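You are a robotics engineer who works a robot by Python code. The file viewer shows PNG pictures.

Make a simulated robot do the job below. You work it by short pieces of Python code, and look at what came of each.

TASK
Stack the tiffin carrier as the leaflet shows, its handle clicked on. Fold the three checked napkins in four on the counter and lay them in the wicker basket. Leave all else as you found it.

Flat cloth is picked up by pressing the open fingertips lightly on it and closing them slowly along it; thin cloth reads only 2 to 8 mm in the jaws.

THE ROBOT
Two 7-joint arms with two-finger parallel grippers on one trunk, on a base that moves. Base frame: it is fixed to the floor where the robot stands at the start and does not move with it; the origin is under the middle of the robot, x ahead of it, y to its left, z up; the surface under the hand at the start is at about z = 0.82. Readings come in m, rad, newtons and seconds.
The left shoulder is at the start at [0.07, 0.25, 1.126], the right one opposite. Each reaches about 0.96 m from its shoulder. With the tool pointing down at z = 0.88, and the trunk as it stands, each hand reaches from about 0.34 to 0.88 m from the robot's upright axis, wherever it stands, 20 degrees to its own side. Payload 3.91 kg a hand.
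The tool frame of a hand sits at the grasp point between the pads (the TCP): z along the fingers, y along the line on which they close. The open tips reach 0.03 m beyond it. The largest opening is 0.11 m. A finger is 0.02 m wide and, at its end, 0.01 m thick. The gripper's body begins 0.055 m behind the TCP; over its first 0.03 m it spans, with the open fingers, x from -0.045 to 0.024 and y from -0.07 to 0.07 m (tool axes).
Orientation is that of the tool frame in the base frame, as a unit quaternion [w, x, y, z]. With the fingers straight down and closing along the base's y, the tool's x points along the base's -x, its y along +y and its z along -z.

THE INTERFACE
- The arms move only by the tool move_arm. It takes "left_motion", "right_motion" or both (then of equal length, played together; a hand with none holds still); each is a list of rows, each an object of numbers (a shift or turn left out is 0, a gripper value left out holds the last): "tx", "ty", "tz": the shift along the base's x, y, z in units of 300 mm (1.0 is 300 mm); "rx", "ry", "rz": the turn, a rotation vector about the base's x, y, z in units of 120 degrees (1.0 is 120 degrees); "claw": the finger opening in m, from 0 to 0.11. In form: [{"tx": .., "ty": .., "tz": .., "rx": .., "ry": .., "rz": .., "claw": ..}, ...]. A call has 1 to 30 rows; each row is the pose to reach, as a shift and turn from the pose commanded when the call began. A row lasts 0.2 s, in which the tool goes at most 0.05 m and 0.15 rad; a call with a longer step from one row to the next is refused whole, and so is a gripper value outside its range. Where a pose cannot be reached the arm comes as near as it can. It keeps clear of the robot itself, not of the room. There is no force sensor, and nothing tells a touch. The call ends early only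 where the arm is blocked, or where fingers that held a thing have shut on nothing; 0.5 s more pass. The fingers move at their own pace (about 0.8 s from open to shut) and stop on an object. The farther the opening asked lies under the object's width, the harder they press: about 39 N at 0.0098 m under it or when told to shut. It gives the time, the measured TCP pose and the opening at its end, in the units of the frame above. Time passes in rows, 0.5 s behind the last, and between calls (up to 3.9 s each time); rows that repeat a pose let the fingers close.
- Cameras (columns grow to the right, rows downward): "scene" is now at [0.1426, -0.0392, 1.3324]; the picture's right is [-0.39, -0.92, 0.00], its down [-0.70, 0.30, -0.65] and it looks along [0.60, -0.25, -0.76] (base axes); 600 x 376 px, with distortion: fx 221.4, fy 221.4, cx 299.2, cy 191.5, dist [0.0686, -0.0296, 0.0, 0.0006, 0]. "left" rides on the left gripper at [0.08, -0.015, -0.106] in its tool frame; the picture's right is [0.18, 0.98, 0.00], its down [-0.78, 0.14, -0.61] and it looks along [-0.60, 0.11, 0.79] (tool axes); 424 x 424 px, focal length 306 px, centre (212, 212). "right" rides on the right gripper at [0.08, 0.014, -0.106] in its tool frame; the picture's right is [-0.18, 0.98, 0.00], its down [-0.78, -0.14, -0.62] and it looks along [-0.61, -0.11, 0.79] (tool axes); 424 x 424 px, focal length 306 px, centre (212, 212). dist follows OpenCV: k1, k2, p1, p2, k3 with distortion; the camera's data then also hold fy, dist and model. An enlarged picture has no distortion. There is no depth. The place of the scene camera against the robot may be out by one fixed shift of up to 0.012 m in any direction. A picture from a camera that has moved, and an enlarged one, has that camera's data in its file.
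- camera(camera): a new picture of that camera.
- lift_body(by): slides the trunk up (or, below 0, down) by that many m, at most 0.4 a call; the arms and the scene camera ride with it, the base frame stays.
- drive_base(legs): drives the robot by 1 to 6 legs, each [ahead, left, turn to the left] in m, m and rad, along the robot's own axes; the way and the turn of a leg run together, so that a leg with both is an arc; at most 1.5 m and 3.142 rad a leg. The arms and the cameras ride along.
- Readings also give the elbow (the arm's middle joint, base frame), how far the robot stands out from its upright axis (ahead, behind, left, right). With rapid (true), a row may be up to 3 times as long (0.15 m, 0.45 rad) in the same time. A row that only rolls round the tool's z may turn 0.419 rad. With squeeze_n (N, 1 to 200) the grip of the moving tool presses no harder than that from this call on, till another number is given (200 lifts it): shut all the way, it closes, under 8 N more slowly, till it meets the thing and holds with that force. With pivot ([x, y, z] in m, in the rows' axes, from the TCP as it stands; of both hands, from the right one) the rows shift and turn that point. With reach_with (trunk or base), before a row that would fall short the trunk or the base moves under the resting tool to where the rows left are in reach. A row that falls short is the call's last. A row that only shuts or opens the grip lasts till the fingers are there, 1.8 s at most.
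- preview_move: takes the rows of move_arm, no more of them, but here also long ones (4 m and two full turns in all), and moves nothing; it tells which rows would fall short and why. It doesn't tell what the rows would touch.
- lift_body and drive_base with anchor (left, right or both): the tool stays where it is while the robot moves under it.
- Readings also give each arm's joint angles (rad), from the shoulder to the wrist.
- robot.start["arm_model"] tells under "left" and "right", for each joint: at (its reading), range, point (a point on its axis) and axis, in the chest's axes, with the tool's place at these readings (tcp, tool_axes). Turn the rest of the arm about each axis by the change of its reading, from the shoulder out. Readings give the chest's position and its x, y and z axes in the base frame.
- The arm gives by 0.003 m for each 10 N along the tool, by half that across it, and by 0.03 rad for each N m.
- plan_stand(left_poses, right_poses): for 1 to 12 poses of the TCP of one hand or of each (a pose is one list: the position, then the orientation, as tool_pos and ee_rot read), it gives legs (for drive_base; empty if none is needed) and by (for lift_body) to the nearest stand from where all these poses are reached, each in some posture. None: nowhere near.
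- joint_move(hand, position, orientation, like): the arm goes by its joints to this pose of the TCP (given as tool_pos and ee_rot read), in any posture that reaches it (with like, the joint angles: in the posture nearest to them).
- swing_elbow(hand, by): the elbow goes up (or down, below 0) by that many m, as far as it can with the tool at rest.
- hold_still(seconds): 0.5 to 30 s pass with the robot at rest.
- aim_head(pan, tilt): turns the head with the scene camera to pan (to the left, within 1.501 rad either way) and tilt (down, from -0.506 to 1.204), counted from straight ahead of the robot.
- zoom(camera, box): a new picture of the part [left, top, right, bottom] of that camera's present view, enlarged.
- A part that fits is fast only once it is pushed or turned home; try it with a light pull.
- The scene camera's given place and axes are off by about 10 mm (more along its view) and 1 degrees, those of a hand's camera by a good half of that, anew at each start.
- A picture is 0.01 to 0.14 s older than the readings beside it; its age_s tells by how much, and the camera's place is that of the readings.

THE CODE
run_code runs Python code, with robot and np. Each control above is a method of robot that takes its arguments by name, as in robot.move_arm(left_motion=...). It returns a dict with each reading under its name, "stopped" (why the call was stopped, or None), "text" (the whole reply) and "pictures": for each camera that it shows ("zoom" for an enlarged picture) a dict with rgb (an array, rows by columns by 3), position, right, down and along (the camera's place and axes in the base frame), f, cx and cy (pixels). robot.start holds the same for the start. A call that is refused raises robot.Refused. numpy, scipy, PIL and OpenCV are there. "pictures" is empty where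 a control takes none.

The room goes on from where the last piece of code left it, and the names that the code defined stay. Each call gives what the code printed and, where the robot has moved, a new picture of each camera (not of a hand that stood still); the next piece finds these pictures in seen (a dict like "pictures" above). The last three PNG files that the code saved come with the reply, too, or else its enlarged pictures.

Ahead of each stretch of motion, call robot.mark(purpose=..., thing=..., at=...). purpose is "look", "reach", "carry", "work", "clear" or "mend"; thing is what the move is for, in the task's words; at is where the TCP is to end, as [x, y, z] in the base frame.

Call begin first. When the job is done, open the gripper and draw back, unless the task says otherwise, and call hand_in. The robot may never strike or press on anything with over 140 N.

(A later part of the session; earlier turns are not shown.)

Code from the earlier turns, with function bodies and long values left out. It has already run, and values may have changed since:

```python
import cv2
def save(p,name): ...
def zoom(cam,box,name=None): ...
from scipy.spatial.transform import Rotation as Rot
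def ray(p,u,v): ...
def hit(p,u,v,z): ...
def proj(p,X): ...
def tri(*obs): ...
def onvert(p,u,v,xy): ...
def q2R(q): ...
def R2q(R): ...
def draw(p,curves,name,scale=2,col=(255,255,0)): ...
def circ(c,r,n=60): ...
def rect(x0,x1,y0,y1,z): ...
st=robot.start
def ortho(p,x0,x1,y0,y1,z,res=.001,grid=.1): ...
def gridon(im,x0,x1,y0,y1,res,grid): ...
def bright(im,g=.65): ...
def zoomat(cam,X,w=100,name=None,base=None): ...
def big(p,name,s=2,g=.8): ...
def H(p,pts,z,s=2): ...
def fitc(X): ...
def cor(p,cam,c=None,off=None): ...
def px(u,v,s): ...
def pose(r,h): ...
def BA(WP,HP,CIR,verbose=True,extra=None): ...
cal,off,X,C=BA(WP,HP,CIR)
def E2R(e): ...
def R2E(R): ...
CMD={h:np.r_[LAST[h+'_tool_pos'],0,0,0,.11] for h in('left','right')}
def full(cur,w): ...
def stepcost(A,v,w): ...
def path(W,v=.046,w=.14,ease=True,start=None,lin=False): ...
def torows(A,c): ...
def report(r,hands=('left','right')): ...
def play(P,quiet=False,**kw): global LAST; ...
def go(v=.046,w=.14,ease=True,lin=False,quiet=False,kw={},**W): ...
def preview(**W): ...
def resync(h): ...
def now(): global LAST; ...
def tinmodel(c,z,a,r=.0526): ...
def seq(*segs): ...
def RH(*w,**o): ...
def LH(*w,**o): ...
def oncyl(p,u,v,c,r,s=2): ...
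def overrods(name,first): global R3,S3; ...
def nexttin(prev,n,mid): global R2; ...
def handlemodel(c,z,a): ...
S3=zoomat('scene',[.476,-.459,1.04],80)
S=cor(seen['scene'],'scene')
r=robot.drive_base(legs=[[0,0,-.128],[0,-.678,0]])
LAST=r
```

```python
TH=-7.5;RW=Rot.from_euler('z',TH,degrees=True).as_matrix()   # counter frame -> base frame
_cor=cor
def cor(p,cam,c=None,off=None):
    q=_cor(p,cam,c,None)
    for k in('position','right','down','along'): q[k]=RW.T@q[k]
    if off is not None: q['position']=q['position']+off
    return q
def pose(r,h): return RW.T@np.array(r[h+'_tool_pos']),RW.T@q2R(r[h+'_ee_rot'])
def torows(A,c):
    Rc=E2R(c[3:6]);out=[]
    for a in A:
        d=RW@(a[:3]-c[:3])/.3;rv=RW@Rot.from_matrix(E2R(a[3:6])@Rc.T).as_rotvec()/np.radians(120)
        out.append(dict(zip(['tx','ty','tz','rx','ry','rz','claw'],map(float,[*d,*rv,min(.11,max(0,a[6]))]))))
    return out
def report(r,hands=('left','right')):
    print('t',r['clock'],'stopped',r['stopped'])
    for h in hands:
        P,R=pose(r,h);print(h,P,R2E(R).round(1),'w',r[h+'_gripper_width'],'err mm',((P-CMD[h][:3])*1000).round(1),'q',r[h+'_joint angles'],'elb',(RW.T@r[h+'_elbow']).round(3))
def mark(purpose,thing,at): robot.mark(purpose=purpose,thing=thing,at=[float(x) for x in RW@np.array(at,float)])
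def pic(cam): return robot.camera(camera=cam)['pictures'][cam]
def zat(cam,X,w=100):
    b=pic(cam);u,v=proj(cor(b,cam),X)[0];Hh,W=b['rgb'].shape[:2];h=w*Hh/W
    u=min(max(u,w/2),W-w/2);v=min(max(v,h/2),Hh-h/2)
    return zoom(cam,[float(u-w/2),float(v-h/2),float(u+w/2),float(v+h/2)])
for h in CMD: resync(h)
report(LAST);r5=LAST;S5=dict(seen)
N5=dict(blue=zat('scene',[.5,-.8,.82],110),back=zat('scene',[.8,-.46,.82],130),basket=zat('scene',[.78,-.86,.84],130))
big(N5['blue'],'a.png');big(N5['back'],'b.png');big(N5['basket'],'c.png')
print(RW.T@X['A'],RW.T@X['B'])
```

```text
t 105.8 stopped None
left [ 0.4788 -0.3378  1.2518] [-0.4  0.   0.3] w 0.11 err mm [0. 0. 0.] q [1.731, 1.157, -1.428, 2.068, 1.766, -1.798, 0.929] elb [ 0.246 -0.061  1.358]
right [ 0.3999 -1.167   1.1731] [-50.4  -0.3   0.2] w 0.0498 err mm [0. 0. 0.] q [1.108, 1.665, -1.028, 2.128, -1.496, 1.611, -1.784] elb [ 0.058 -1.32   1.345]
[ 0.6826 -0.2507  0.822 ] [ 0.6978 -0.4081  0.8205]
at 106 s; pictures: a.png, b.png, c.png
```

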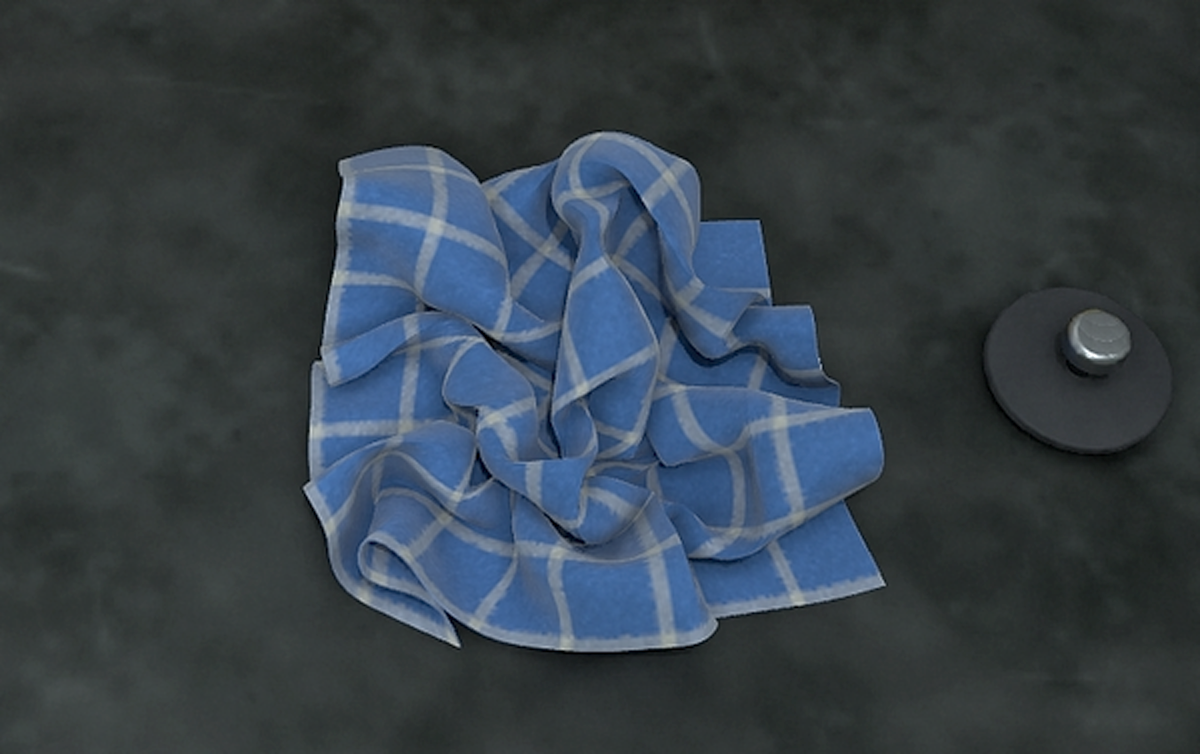

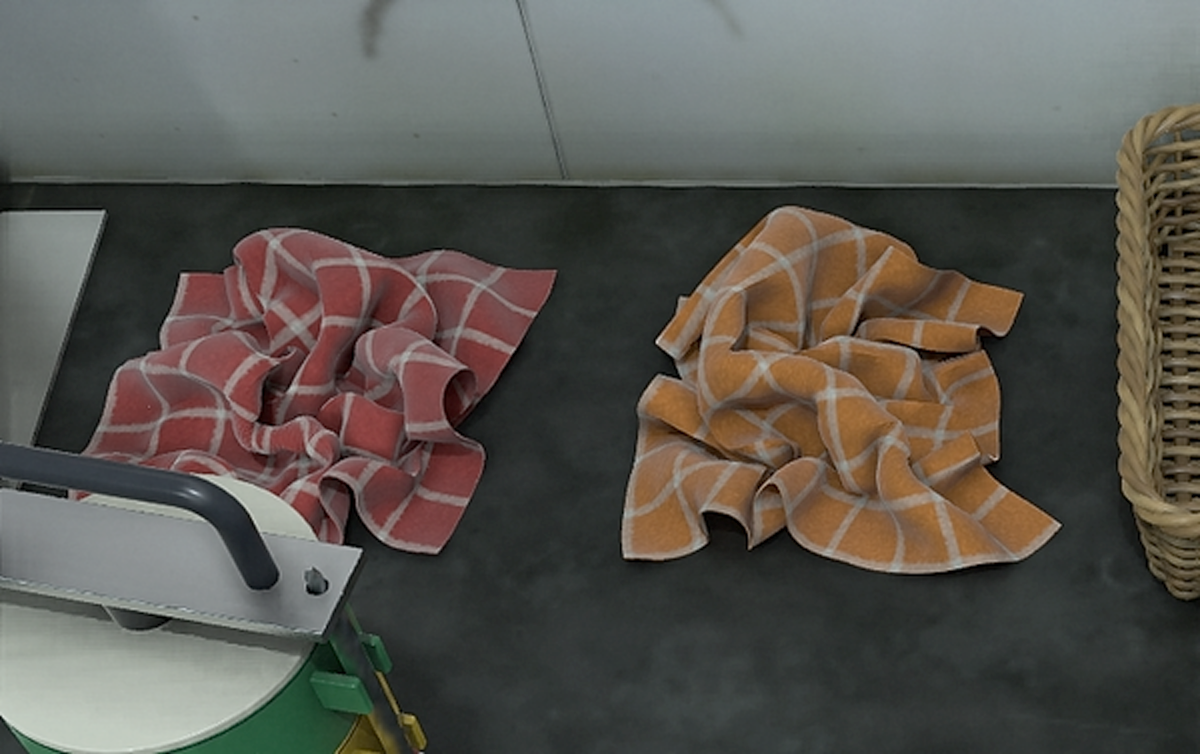

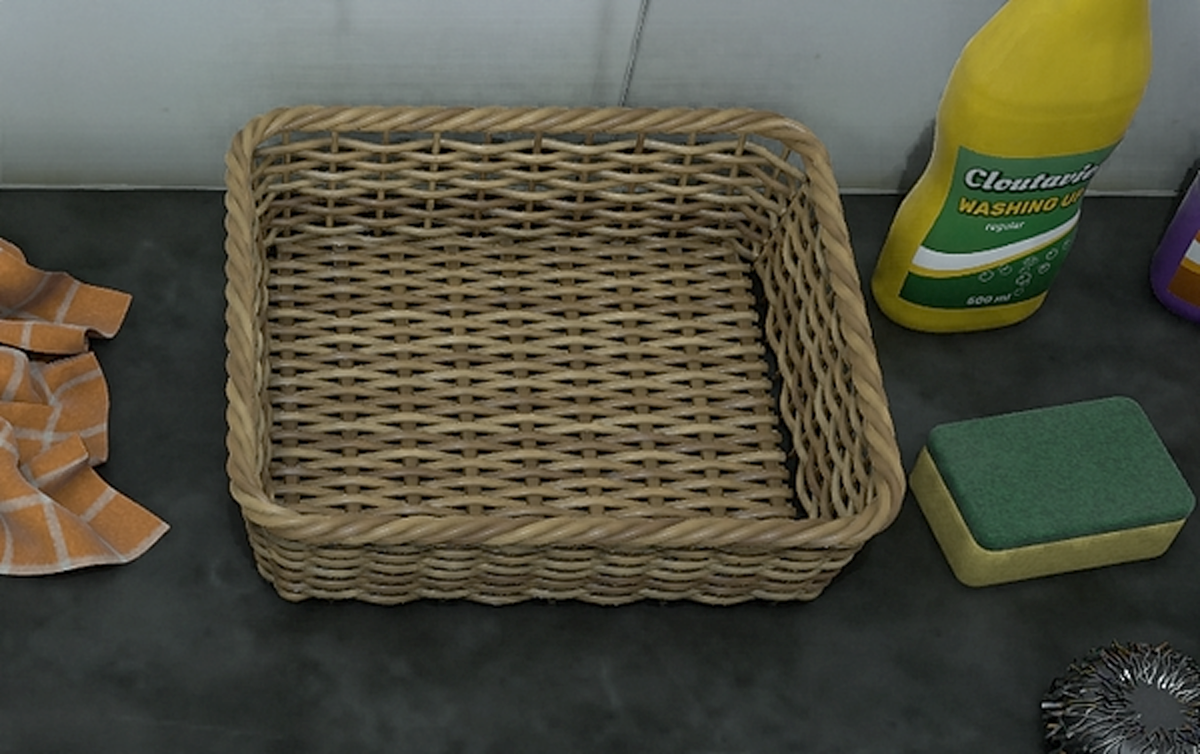

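```python
print('B',H(cor(N5['back'],'scene'),[(438,553)],.8205))
print('blue',H(cor(N5['blue'],'scene'),[(340,162),(760,221),(885,585),(460,646),(1078,372)],.821))
print('pattern',H(cor(N5['blue'],'scene'),[(885,585),(798,603),(567,648),(667,643),(847,505)],.821))
L5=zoom('left',[10,10,250,250]);big(L5,'a.png',2.5)
C5=zat('scene',[.53,-.39,.98],100);big(C5,'b.png')
SH5=zoom('scene',[10,45,170,145]);big(SH5,'c.png')
```

```text
B [[ 0.6984 -0.4054  0.8205]]
blue [[ 0.5802 -0.7187  0.821 ]
 [ 0.5568 -0.8562  0.821 ]
 [ 0.4292 -0.8778  0.821 ]
 [ 0.4103 -0.7485  0.821 ]
 [ 0.5009 -0.9499  0.821 ]]
pattern [[ 0.4292 -0.8778  0.821 ]
 [ 0.4235 -0.8508  0.821 ]
 [ 0.4096 -0.7803  0.821 ]
 [ 0.411  -0.8102  0.821 ]
 [ 0.4554 -0.8701  0.821 ]]
at 106 s; pictures: a.png, b.png, c.png
```

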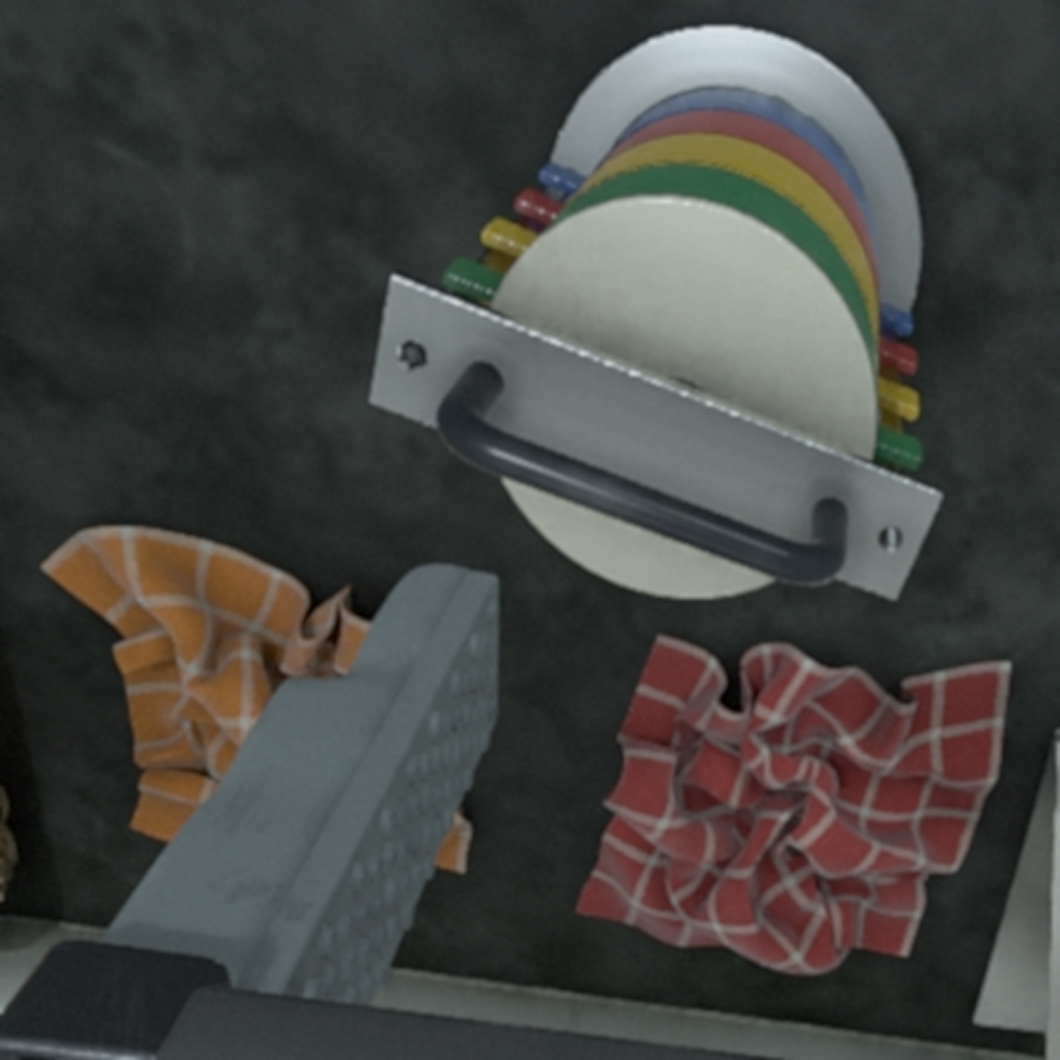

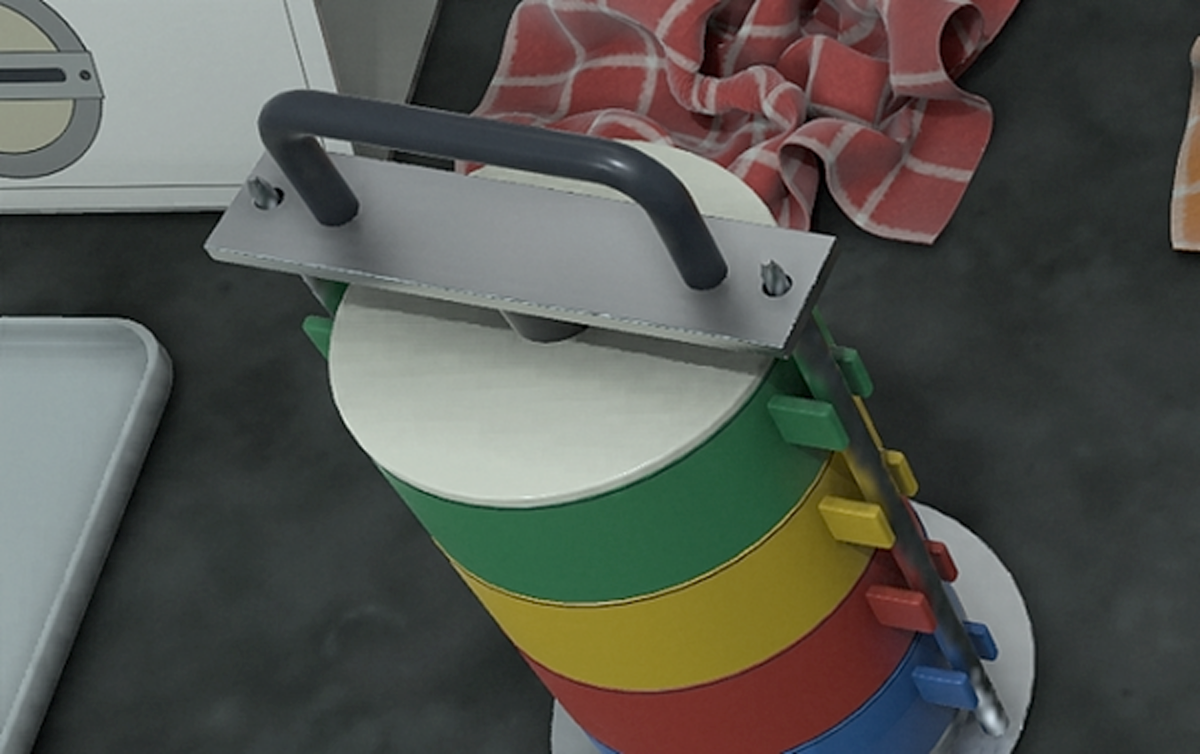

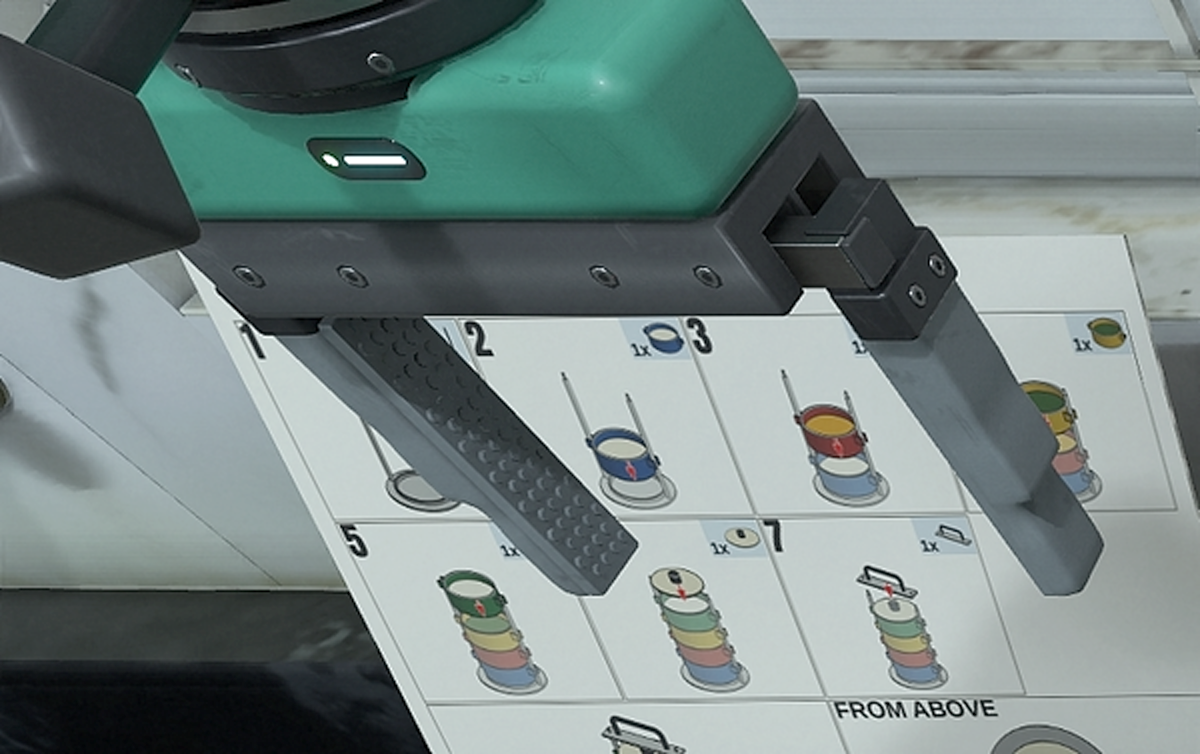

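```python
Lc=cor(L5,'left');Sb=cor(N5['back'],'scene');Sc=cor(C5,'scene')
for n,l,s in[('B',(658,635),(438,553)),('or',(42,568),(1061,525)),('red fr',(577,912),(556,270)),('red fl',(908,955),(180,272)),('or fr',(131,828),(1023,293))]:
    print(n,H(Lc,[l],.821,2.5),H(Sb,[s],.821),tri((Lc,*px(*l,2.5)),(Sb,*px(*s,2))))
for n,l,s in[('c1',(393,274),(783,347)),('c2',(941,494),(204,246)),('c3',(371,402),(836,237))]:
    print(n,H(Lc,[l],1.0304,2.5),H(Sc,[s],1.0304),tri((Lc,*px(*l,2.5)),(Sc,*px(*s,2))))
P,R=pose(r5,'left');Sh=cor(SH5,'scene')
for t,uv in[([.0096,.055,.03],(604,595)),([-.0096,.055,.03],(637,546)),([.0229,.0454,-.0627],(248,276)),([.0229,-.0454,-.0627],(708,276))]:
    x=P+R@t;print(x,H(Sh,[uv],x[2])[0]-x)
Sk=cor(N5['basket'],'scene')
print('basket floor',H(Sk,[(270,243),(745,243),(800,520),(272,510)],.826),'bottom front',H(Sk,[(285,600),(812,600)],.82),'wall',H(Sk,[(100,188),(1100,192)],.82))
for z in(.87,.88,.89):print(z,H(Sk,[(243,125),(812,125),(890,530),(243,520)],z).round(3).tolist())
```

```text
B [[ 0.6902 -0.4079  0.821 ]] [[ 0.698  -0.4056  0.821 ]] (array([ 0.6881, -0.4084,  0.8298]), [np.float64(0.002572754869862645), np.float64(0.002572754869862799)])
or [[ 0.7036 -0.6697  0.821 ]] [[ 0.712  -0.6695  0.821 ]] (array([ 0.7036, -0.6685,  0.8267]), [np.float64(0.0030387886745232152), np.float64(0.0030387886745233653)])
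red fr [[ 0.8565 -0.4376  0.821 ]] [[ 0.8652 -0.4345  0.821 ]] (array([ 0.8524, -0.4374,  0.8298]), [np.float64(0.0026486571388328736), np.float64(0.0026486571388329287)])
red fl [[ 0.8566 -0.2631  0.821 ]] [[ 0.8648 -0.2591  0.821 ]] (array([ 0.8501, -0.2657,  0.8321]), [np.float64(0.0023586205456376905), np.float64(0.002358620545637431)])
or fr [[ 0.8398 -0.6547  0.821 ]] [[ 0.8492 -0.6524  0.821 ]] (array([ 0.8365, -0.6519,  0.8295]), [np.float64(0.00295195645655688), np.float64(0.002951956456556863)])
c1 [[ 0.4943 -0.4574  1.0304]] [[ 0.5021 -0.457   1.0304]] (array([ 0.4958, -0.4579,  1.0347]), [np.float64(0.0029945518900713433), np.float64(0.0029945518900713645)])
c2 [[ 0.524  -0.3216  1.0304]] [[ 0.5311 -0.3195  1.0304]] (array([ 0.5234, -0.3236,  1.0372]), [np.float64(0.0023129266100176344), np.float64(0.002312926610017641)])
c3 [[ 0.5254 -0.464   1.0304]] [[ 0.5331 -0.4633  1.0304]] (array([ 0.5265, -0.4644,  1.0346]), [np.float64(0.0028818604290865133), np.float64(0.0028818604290866204)])
[ 0.4696 -0.2825  1.2221] [0.0058 0.0007 0.    ]
[ 0.4888 -0.2827  1.2221] [0.0049 0.0012 0.    ]
[ 0.4562 -0.2926  1.3148] [0.0076 0.0035 0.    ]
[ 0.4556 -0.3834  1.3142] [0.0084 0.0019 0.    ]
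basket floor [[ 0.8772 -0.717   0.826 ]
 [ 0.876  -0.9383  0.826 ]
 [ 0.7103 -0.9368  0.826 ]
 [ 0.7168 -0.7133  0.826 ]] bottom front [[ 0.6734 -0.7177  0.82  ]
 [ 0.6725 -0.9372  0.82  ]] wall [[ 0.9213 -0.6368  0.82  ]
 [ 0.9158 -1.1155  0.82  ]]
0.87 [[0.906, -0.704, 0.87], [0.905, -0.963, 0.87], [0.669, -0.954, 0.87], [0.675, -0.699, 0.87]]
0.88 [[0.895, -0.703, 0.88], [0.893, -0.958, 0.88], [0.661, -0.95, 0.88], [0.667, -0.698, 0.88]]
0.89 [[0.883, -0.703, 0.89], [0.881, -0.954, 0.89], [0.653, -0.945, 0.89], [0.659, -0.698, 0.89]]
at 106 s; pictures: none, as the robot has not moved
```

```python
Bz1=zat('scene',[.43,-.745,.82],45);big(Bz1,'a.png')
Bz2=zat('scene',[.55,-.78,.83],60);big(Bz2,'b.png')
save(bright(cv2.resize(S3['rgb'],None,fx=1,fy=1)),'x.png')
save(bright(ortho(cor(N5['blue'],'scene'),.36,.64,-.99,-.66,.821,.0004,.05)),'c.png')
```

```text
at 106 s; pictures: b.png, x.png, c.png
```

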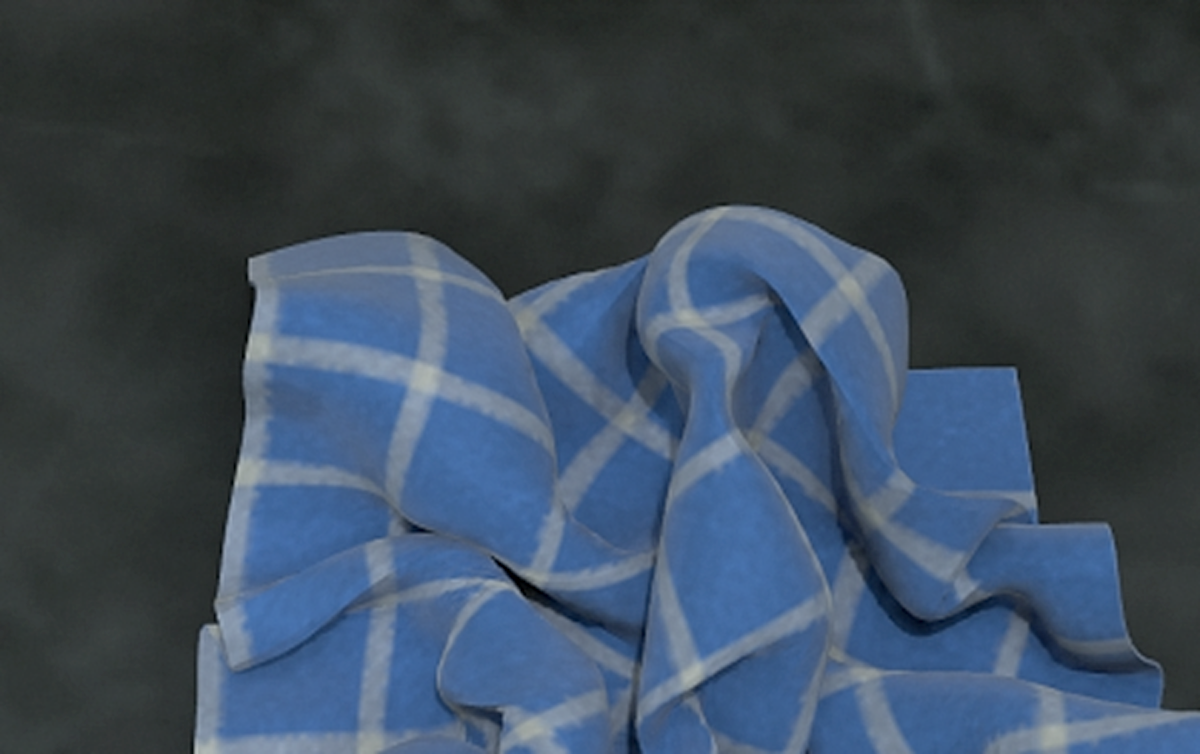

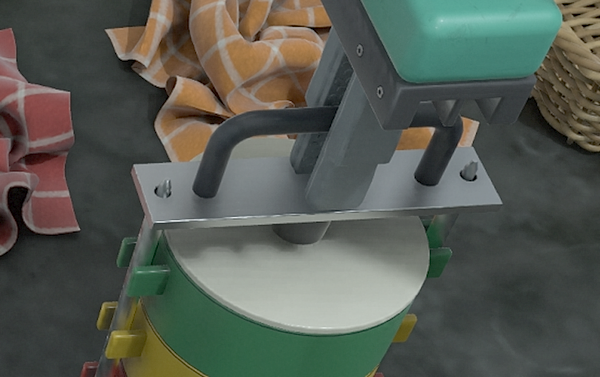

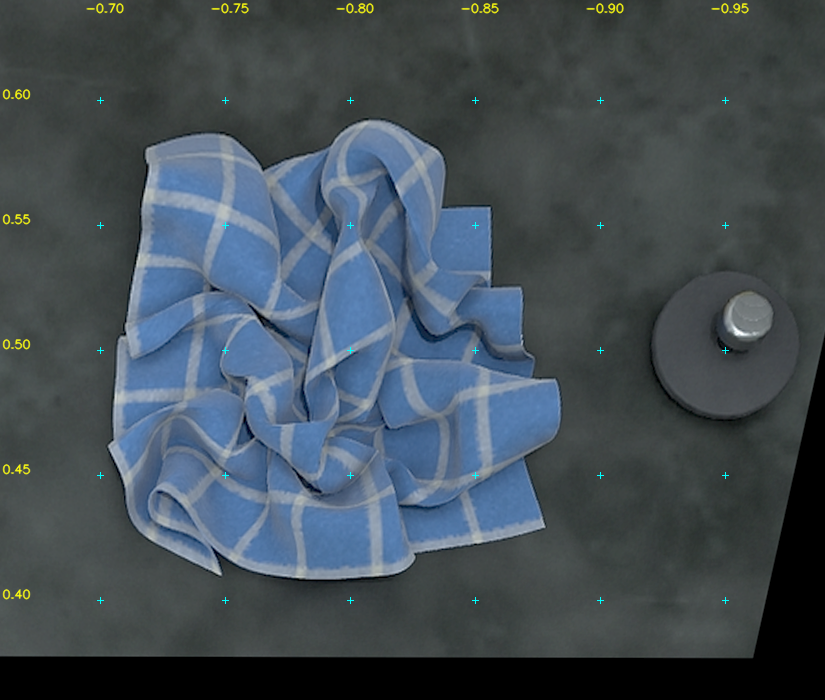

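```python
big(Bz1,'a.png')
AM=st['arm_model']
def chest(r=None):
    r=r or LAST
    return RW.T@np.array(r['chest position']),RW.T@np.array(r['chest axes']).T
def fk(h,q,ch=None):
    m=AM[h];R=np.eye(3);t=np.zeros(3);pts=[]
    for i in range(7):
        p=np.array(m['point'][i]);a=np.array(m['axis'][i]);a=a/np.linalg.norm(a);pts.append(R@p+t)
        Ri=Rot.from_rotvec(a*(q[i]-m['at'][i])).as_matrix();t=R@(p-Ri@p)+t;R=R@Ri
    cp,cR=ch or chest()
    return cR@(R@m['tcp']+t)+cp,cR@R@np.array(m['tool_axes']).T,np.array(pts)@cR.T+cp
for h in CMD:
    P,R,pts=fk(h,LAST[h+'_joint angles']);print(P,pose(LAST,h)[0],R2E(R),pts[3],RW.T@LAST[h+'_elbow'])
print(chest())
```

```text
[ 0.4745 -0.3359  1.2527] [ 0.4788 -0.3378  1.2518] [-0.359  -0.0344  0.2267] [ 0.2452 -0.0586  1.3565] [ 0.2462 -0.0613  1.3581]
[ 0.3964 -1.1652  1.1752] [ 0.3999 -1.167   1.1731] [-50.401   -0.4547   0.3032] [ 0.0574 -1.317   1.3461] [ 0.0579 -1.3197  1.3449]
(array([ 0.0043, -0.6691,  1.3259]), array([[ 1.    , -0.0017,  0.0025],
       [ 0.0017,  1.    ,  0.0007],
       [-0.0025, -0.0007,  1.    ]]))
at 106 s; pictures: a.png
```

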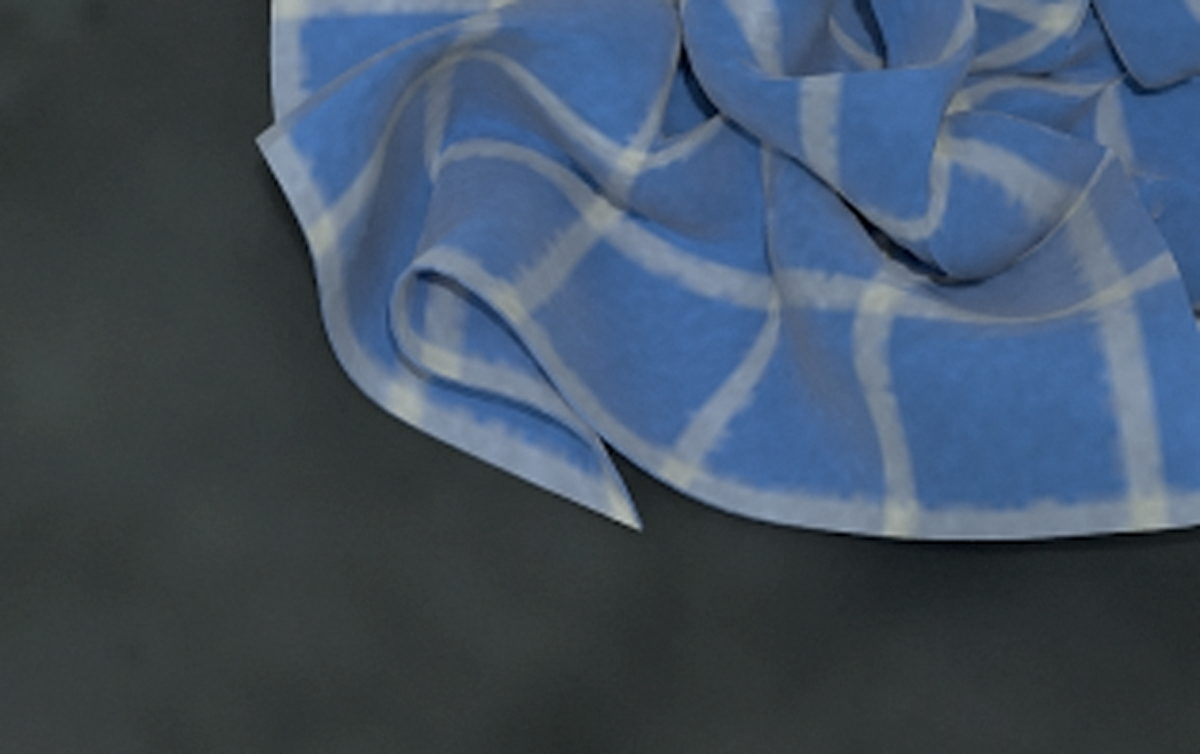

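```python
mark('reach','blue napkin',[.428,-.857,.895])
r=go(right=[dict(p=[.42,-.93,1.05],yaw=-8,claw=.034),dict(p=[.428,-.857,.895],yaw=12,claw=.028)])
RB=zoom('right',[90,20,330,260]);big(RB,'a.png',2.5)
save(bright(ortho(cor(RB,'right'),.37,.51,-.93,-.78,.821,.00016,.02)),'b.png')
```

```text
t 109.2 stopped None
right [ 0.4281 -0.8579  0.8946] [12.1 -0.4  0.2] w 0.0286 err mm [ 0.1 -0.9 -0.4] q [0.84, 0.826, -1.412, 2.063, -2.192, 1.454, -2.117] elb [ 0.287 -1.2    1.138]
at 109 s; pictures: scene, right, a.png, b.png
```

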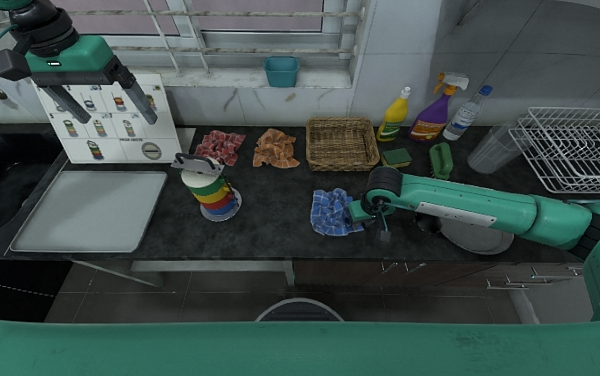

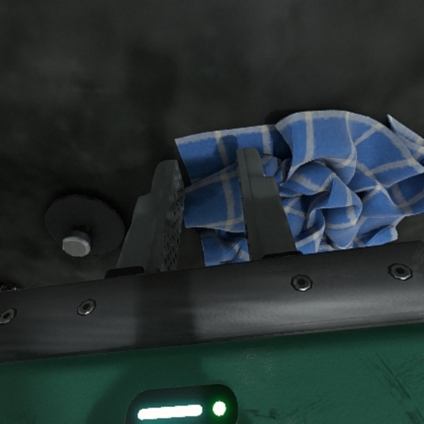

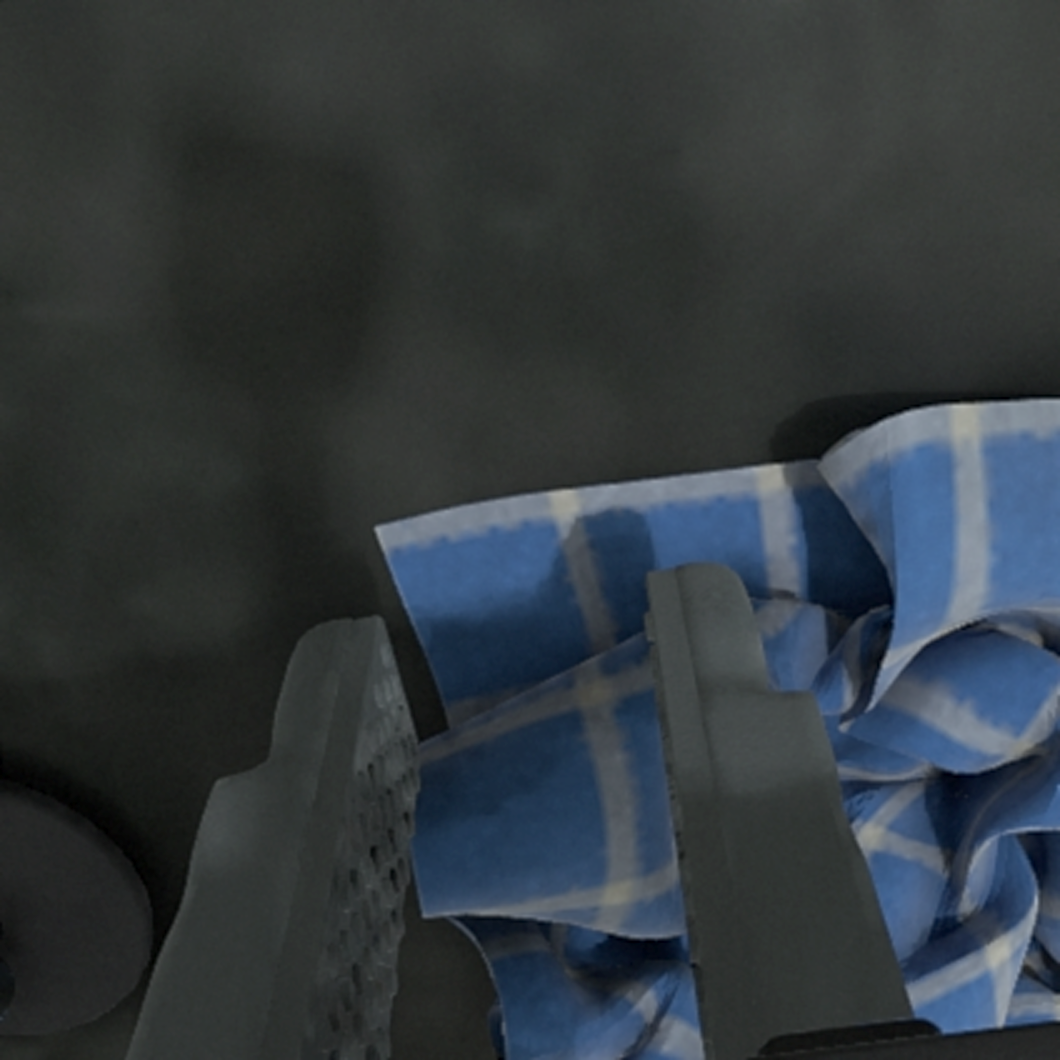

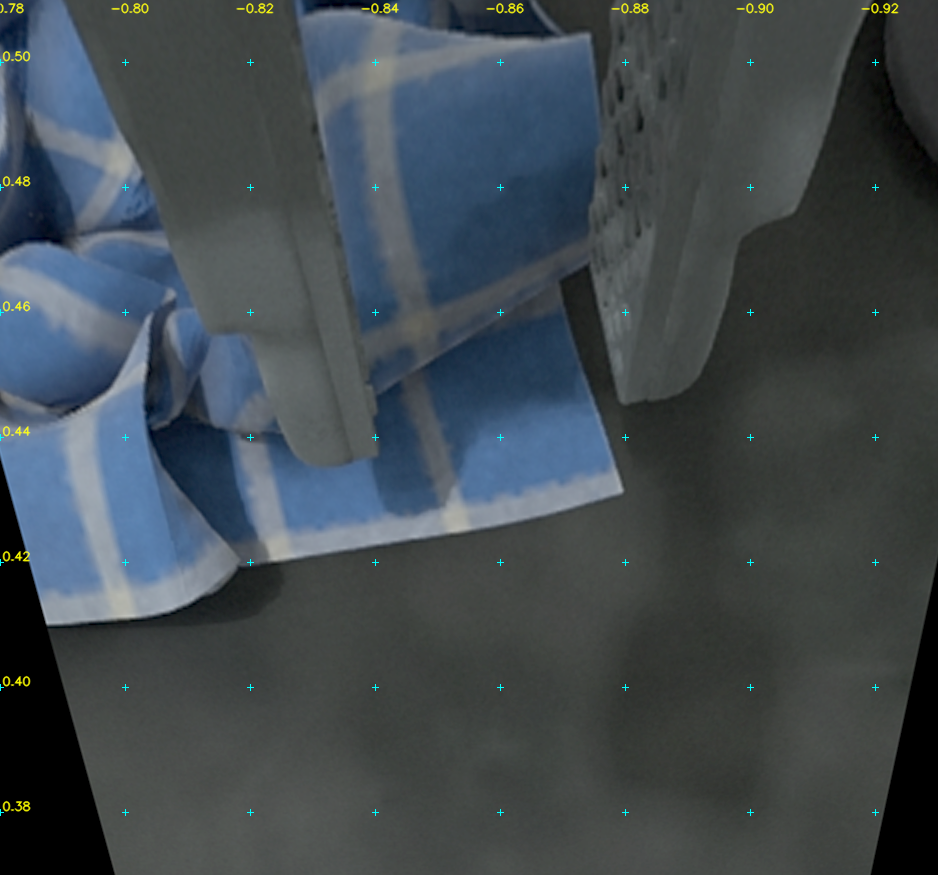

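```python
def pinchrows(h,w0):
    ws=list(np.arange(w0-.007,.0125,-.007))+[0.]
    return [({h:[dict(claw=float(w))]},dict(one=True)) for w in ws]
mark('reach','blue napkin',[.4295,-.858,.85])
r=play(seq(RH(dict(p=[.4295,-.8572,.86]),v=.02,ease=False),RH(dict(z=.8485),v=.006,ease=False)))
```

```text
t 110.4 stopped None
right [ 0.4297 -0.858   0.8502] [12.1 -0.4  0.2] w 0.0286 err mm [ 0.2 -0.8  1.7] q [0.792, 0.798, -1.445, 1.972, -2.25, 1.377, -2.143] elb [ 0.283 -1.191  1.122]
at 110 s; pictures: scene, right
```

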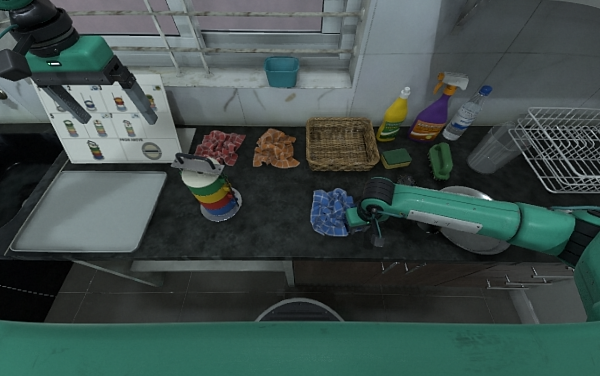

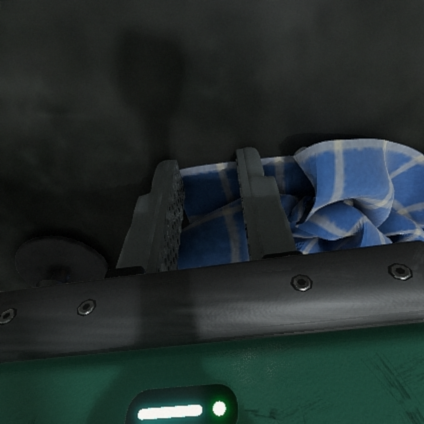

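```python
mark('work','blue napkin',[.425,-.87,.88])
r=play(seq(*pinchrows('right',.028),RH(dict(p=[.425,-.868,.88]),v=.012)))
big(zoom('right',[110,60,310,260]),'a.png',2);big(zat('scene',[.47,-.82,.84],110),'b.png')
```

```text
t 113.8 stopped None
right [ 0.4247 -0.8689  0.8787] [12.1 -0.1  0.1] w 0.0 err mm [-0.3 -0.9 -1.3] q [0.82, 0.845, -1.428, 2.046, -2.208, 1.417, -2.138] elb [ 0.279 -1.206  1.137]
at 114 s; pictures: scene, right, a.png, b.png
```

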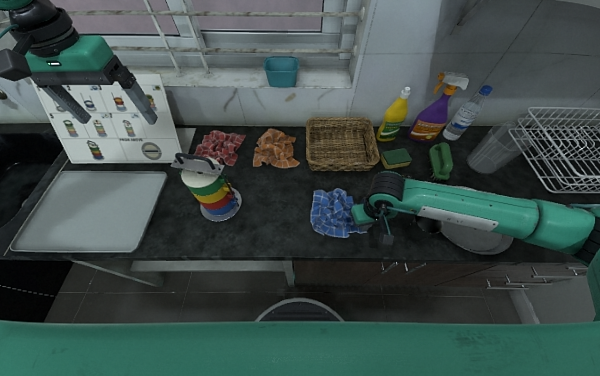

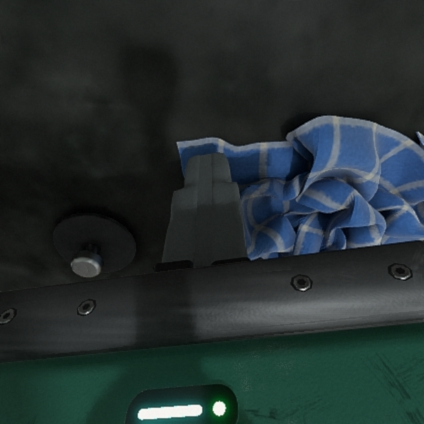

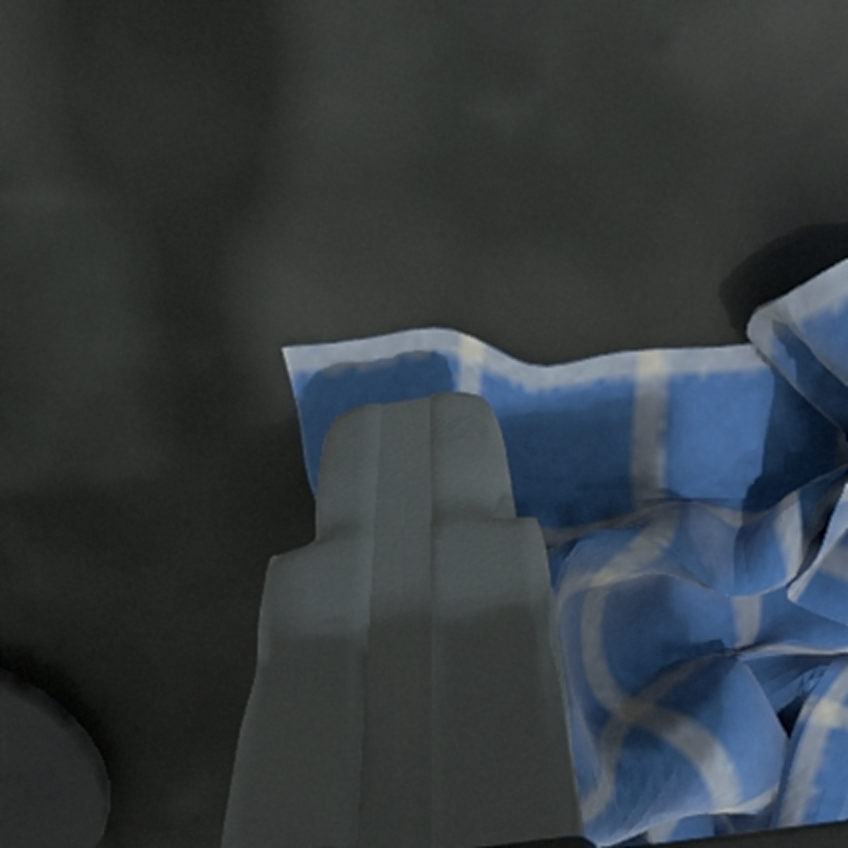

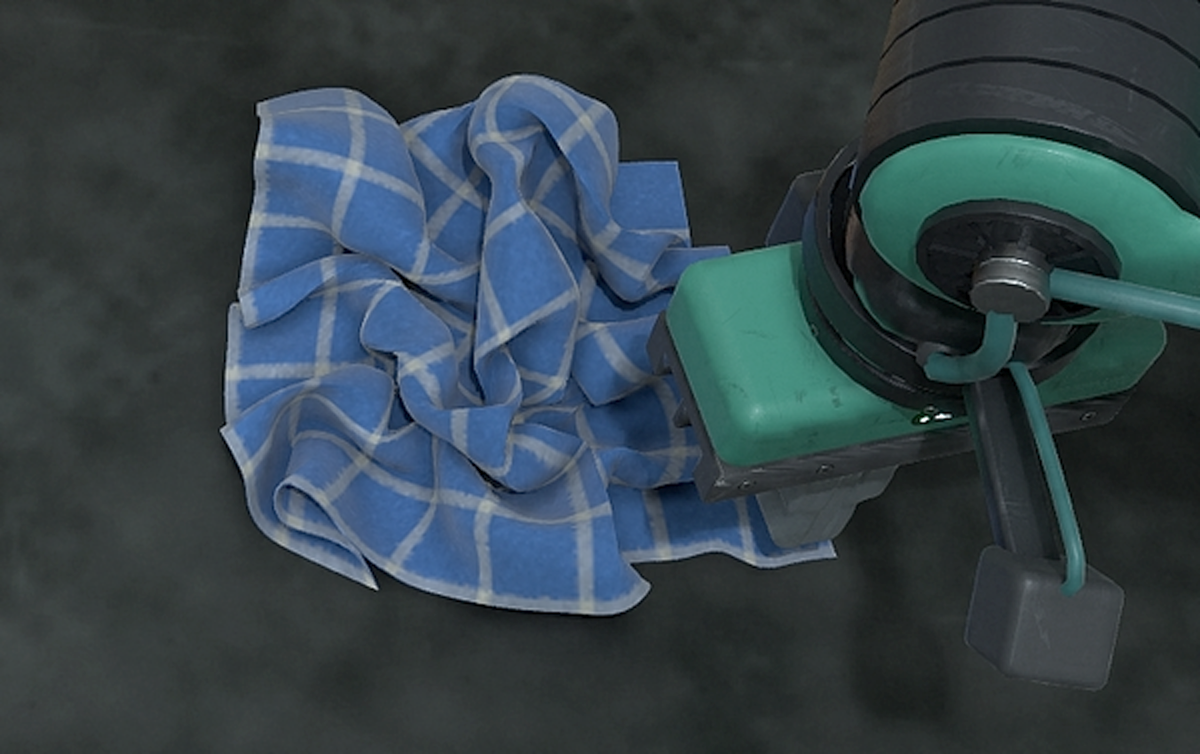

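```python
RB=zoom('right',[130,60,370,300])
save(bright(ortho(cor(RB,'right'),.38,.49,-.92,-.77,.821,.00014,.01)),'a.png')
Z=zat('scene',[.44,-.84,.82],50);save(bright(ortho(cor(Z,'scene'),.38,.49,-.92,-.77,.821,.00014,.01)),'b.png')
```

```text
at 114 s; pictures: a.png, b.png
```

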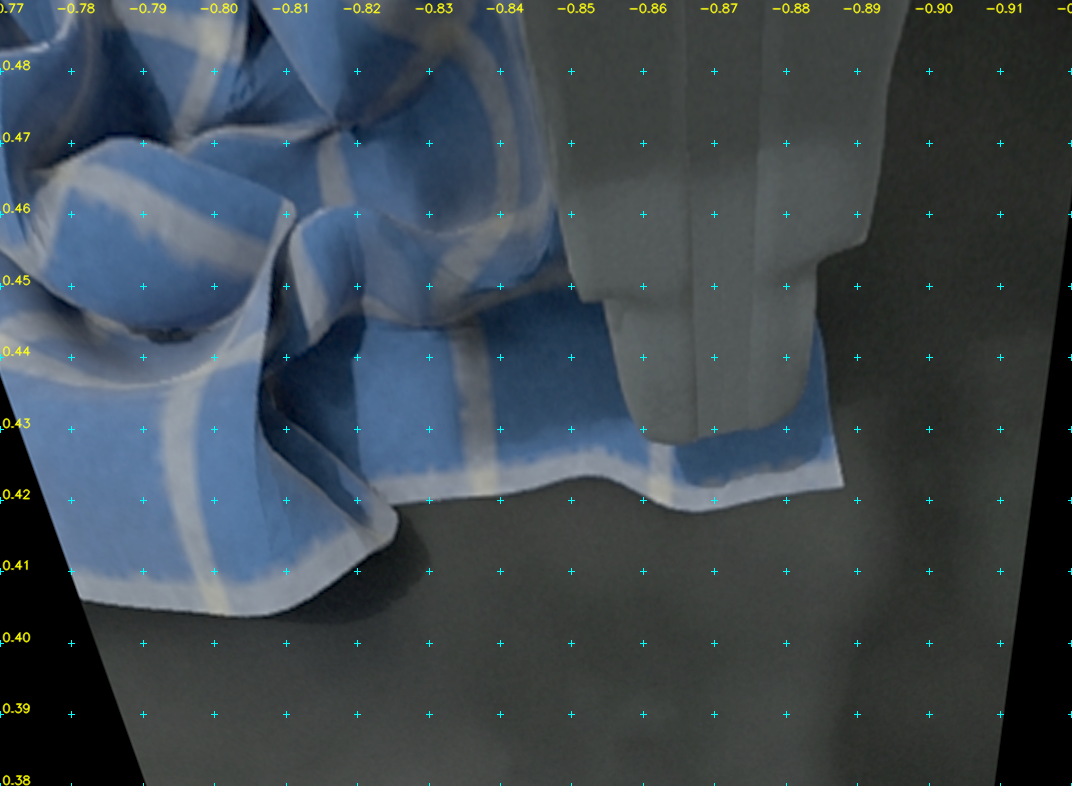

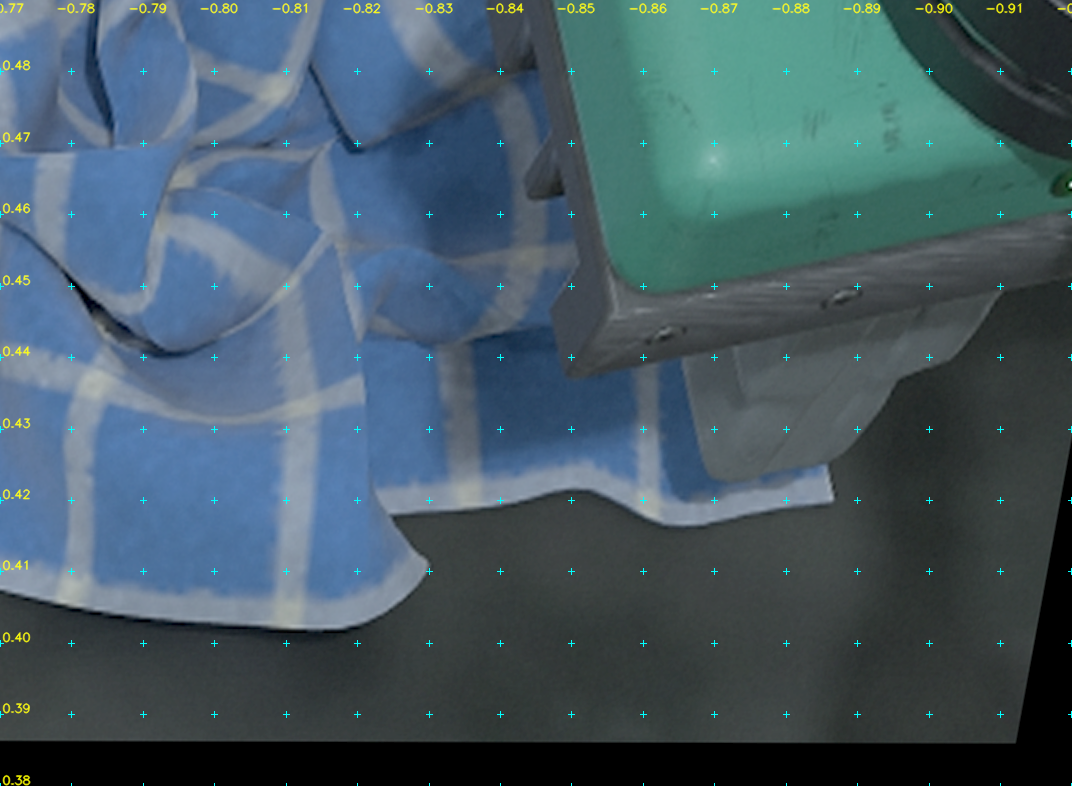

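```python
def pinchrows(h,w0,step=.005):
    ws=list(np.arange(w0-step,.0115,-step))+[0.]
    return [({h:[dict(claw=float(w))]},dict(one=True)) for w in ws]
mark('mend','blue napkin',[.4295,-.856,.85])
r=play(seq(RH(dict(p=[.4295,-.8552,.868],yaw=4,claw=.04),v=.012,ease=False),RH(dict(z=.858),v=.006,ease=False),RH(dict(z=.8468),v=.006,ease=False)))
RA=zoom('right',[130,100,290,260])
r=play(seq(*pinchrows('right',.04)))
RB=zoom('right',[130,100,290,260]);save(bright(np.hstack([RA['rgb'],RB['rgb']])),'a.png')
```

```text
t 115.4 stopped None
right [ 0.429  -0.8561  0.8502] [ 3.9 -0.6 -0.1] w 0.04 err mm [-0.5 -0.9  3.4] q [0.775, 0.789, -1.426, 1.972, -2.264, 1.395, -2.004] elb [ 0.281 -1.189  1.117]
t 122.5 stopped None
right [ 0.4296 -0.8564  0.8501] [ 3.7 -0.5  0. ] w 0.0034 err mm [ 0.1 -1.2  3.3] q [0.775, 0.789, -1.426, 1.97, -2.258, 1.395, -2.002] elb [ 0.282 -1.189  1.117]
at 123 s; pictures: scene, right, a.png
```

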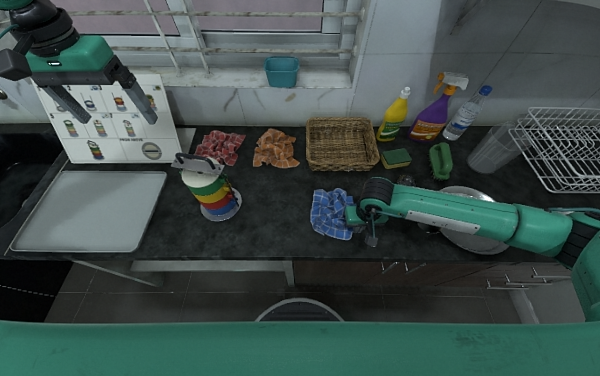

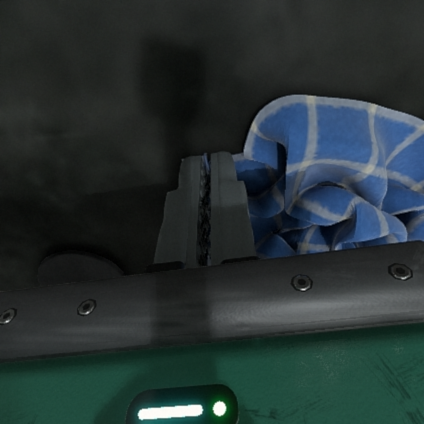

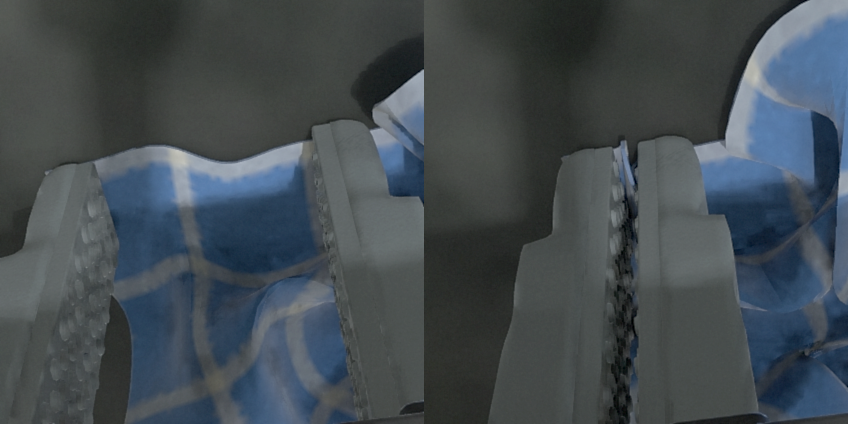

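```python
mark('work','blue napkin',[.395,-.965,.90])
r=go(right=[dict(p=[.422,-.875,.885]),dict(p=[.395,-.965,.90],yaw=0)],v=.02)
Z=zat('scene',[.46,-.83,.84],130);big(Z,'a.png')
```

```text
t 124.9 stopped None
right [ 0.3952 -0.9667  0.8988] [ 0.  -0.1  0.2] w 0.0022 err mm [ 0.2 -1.7 -1.2] q [0.764, 1.126, -1.372, 2.155, -2.159, 1.316, -2.07] elb [ 0.207 -1.272  1.192]
at 125 s; pictures: scene, right, a.png
```

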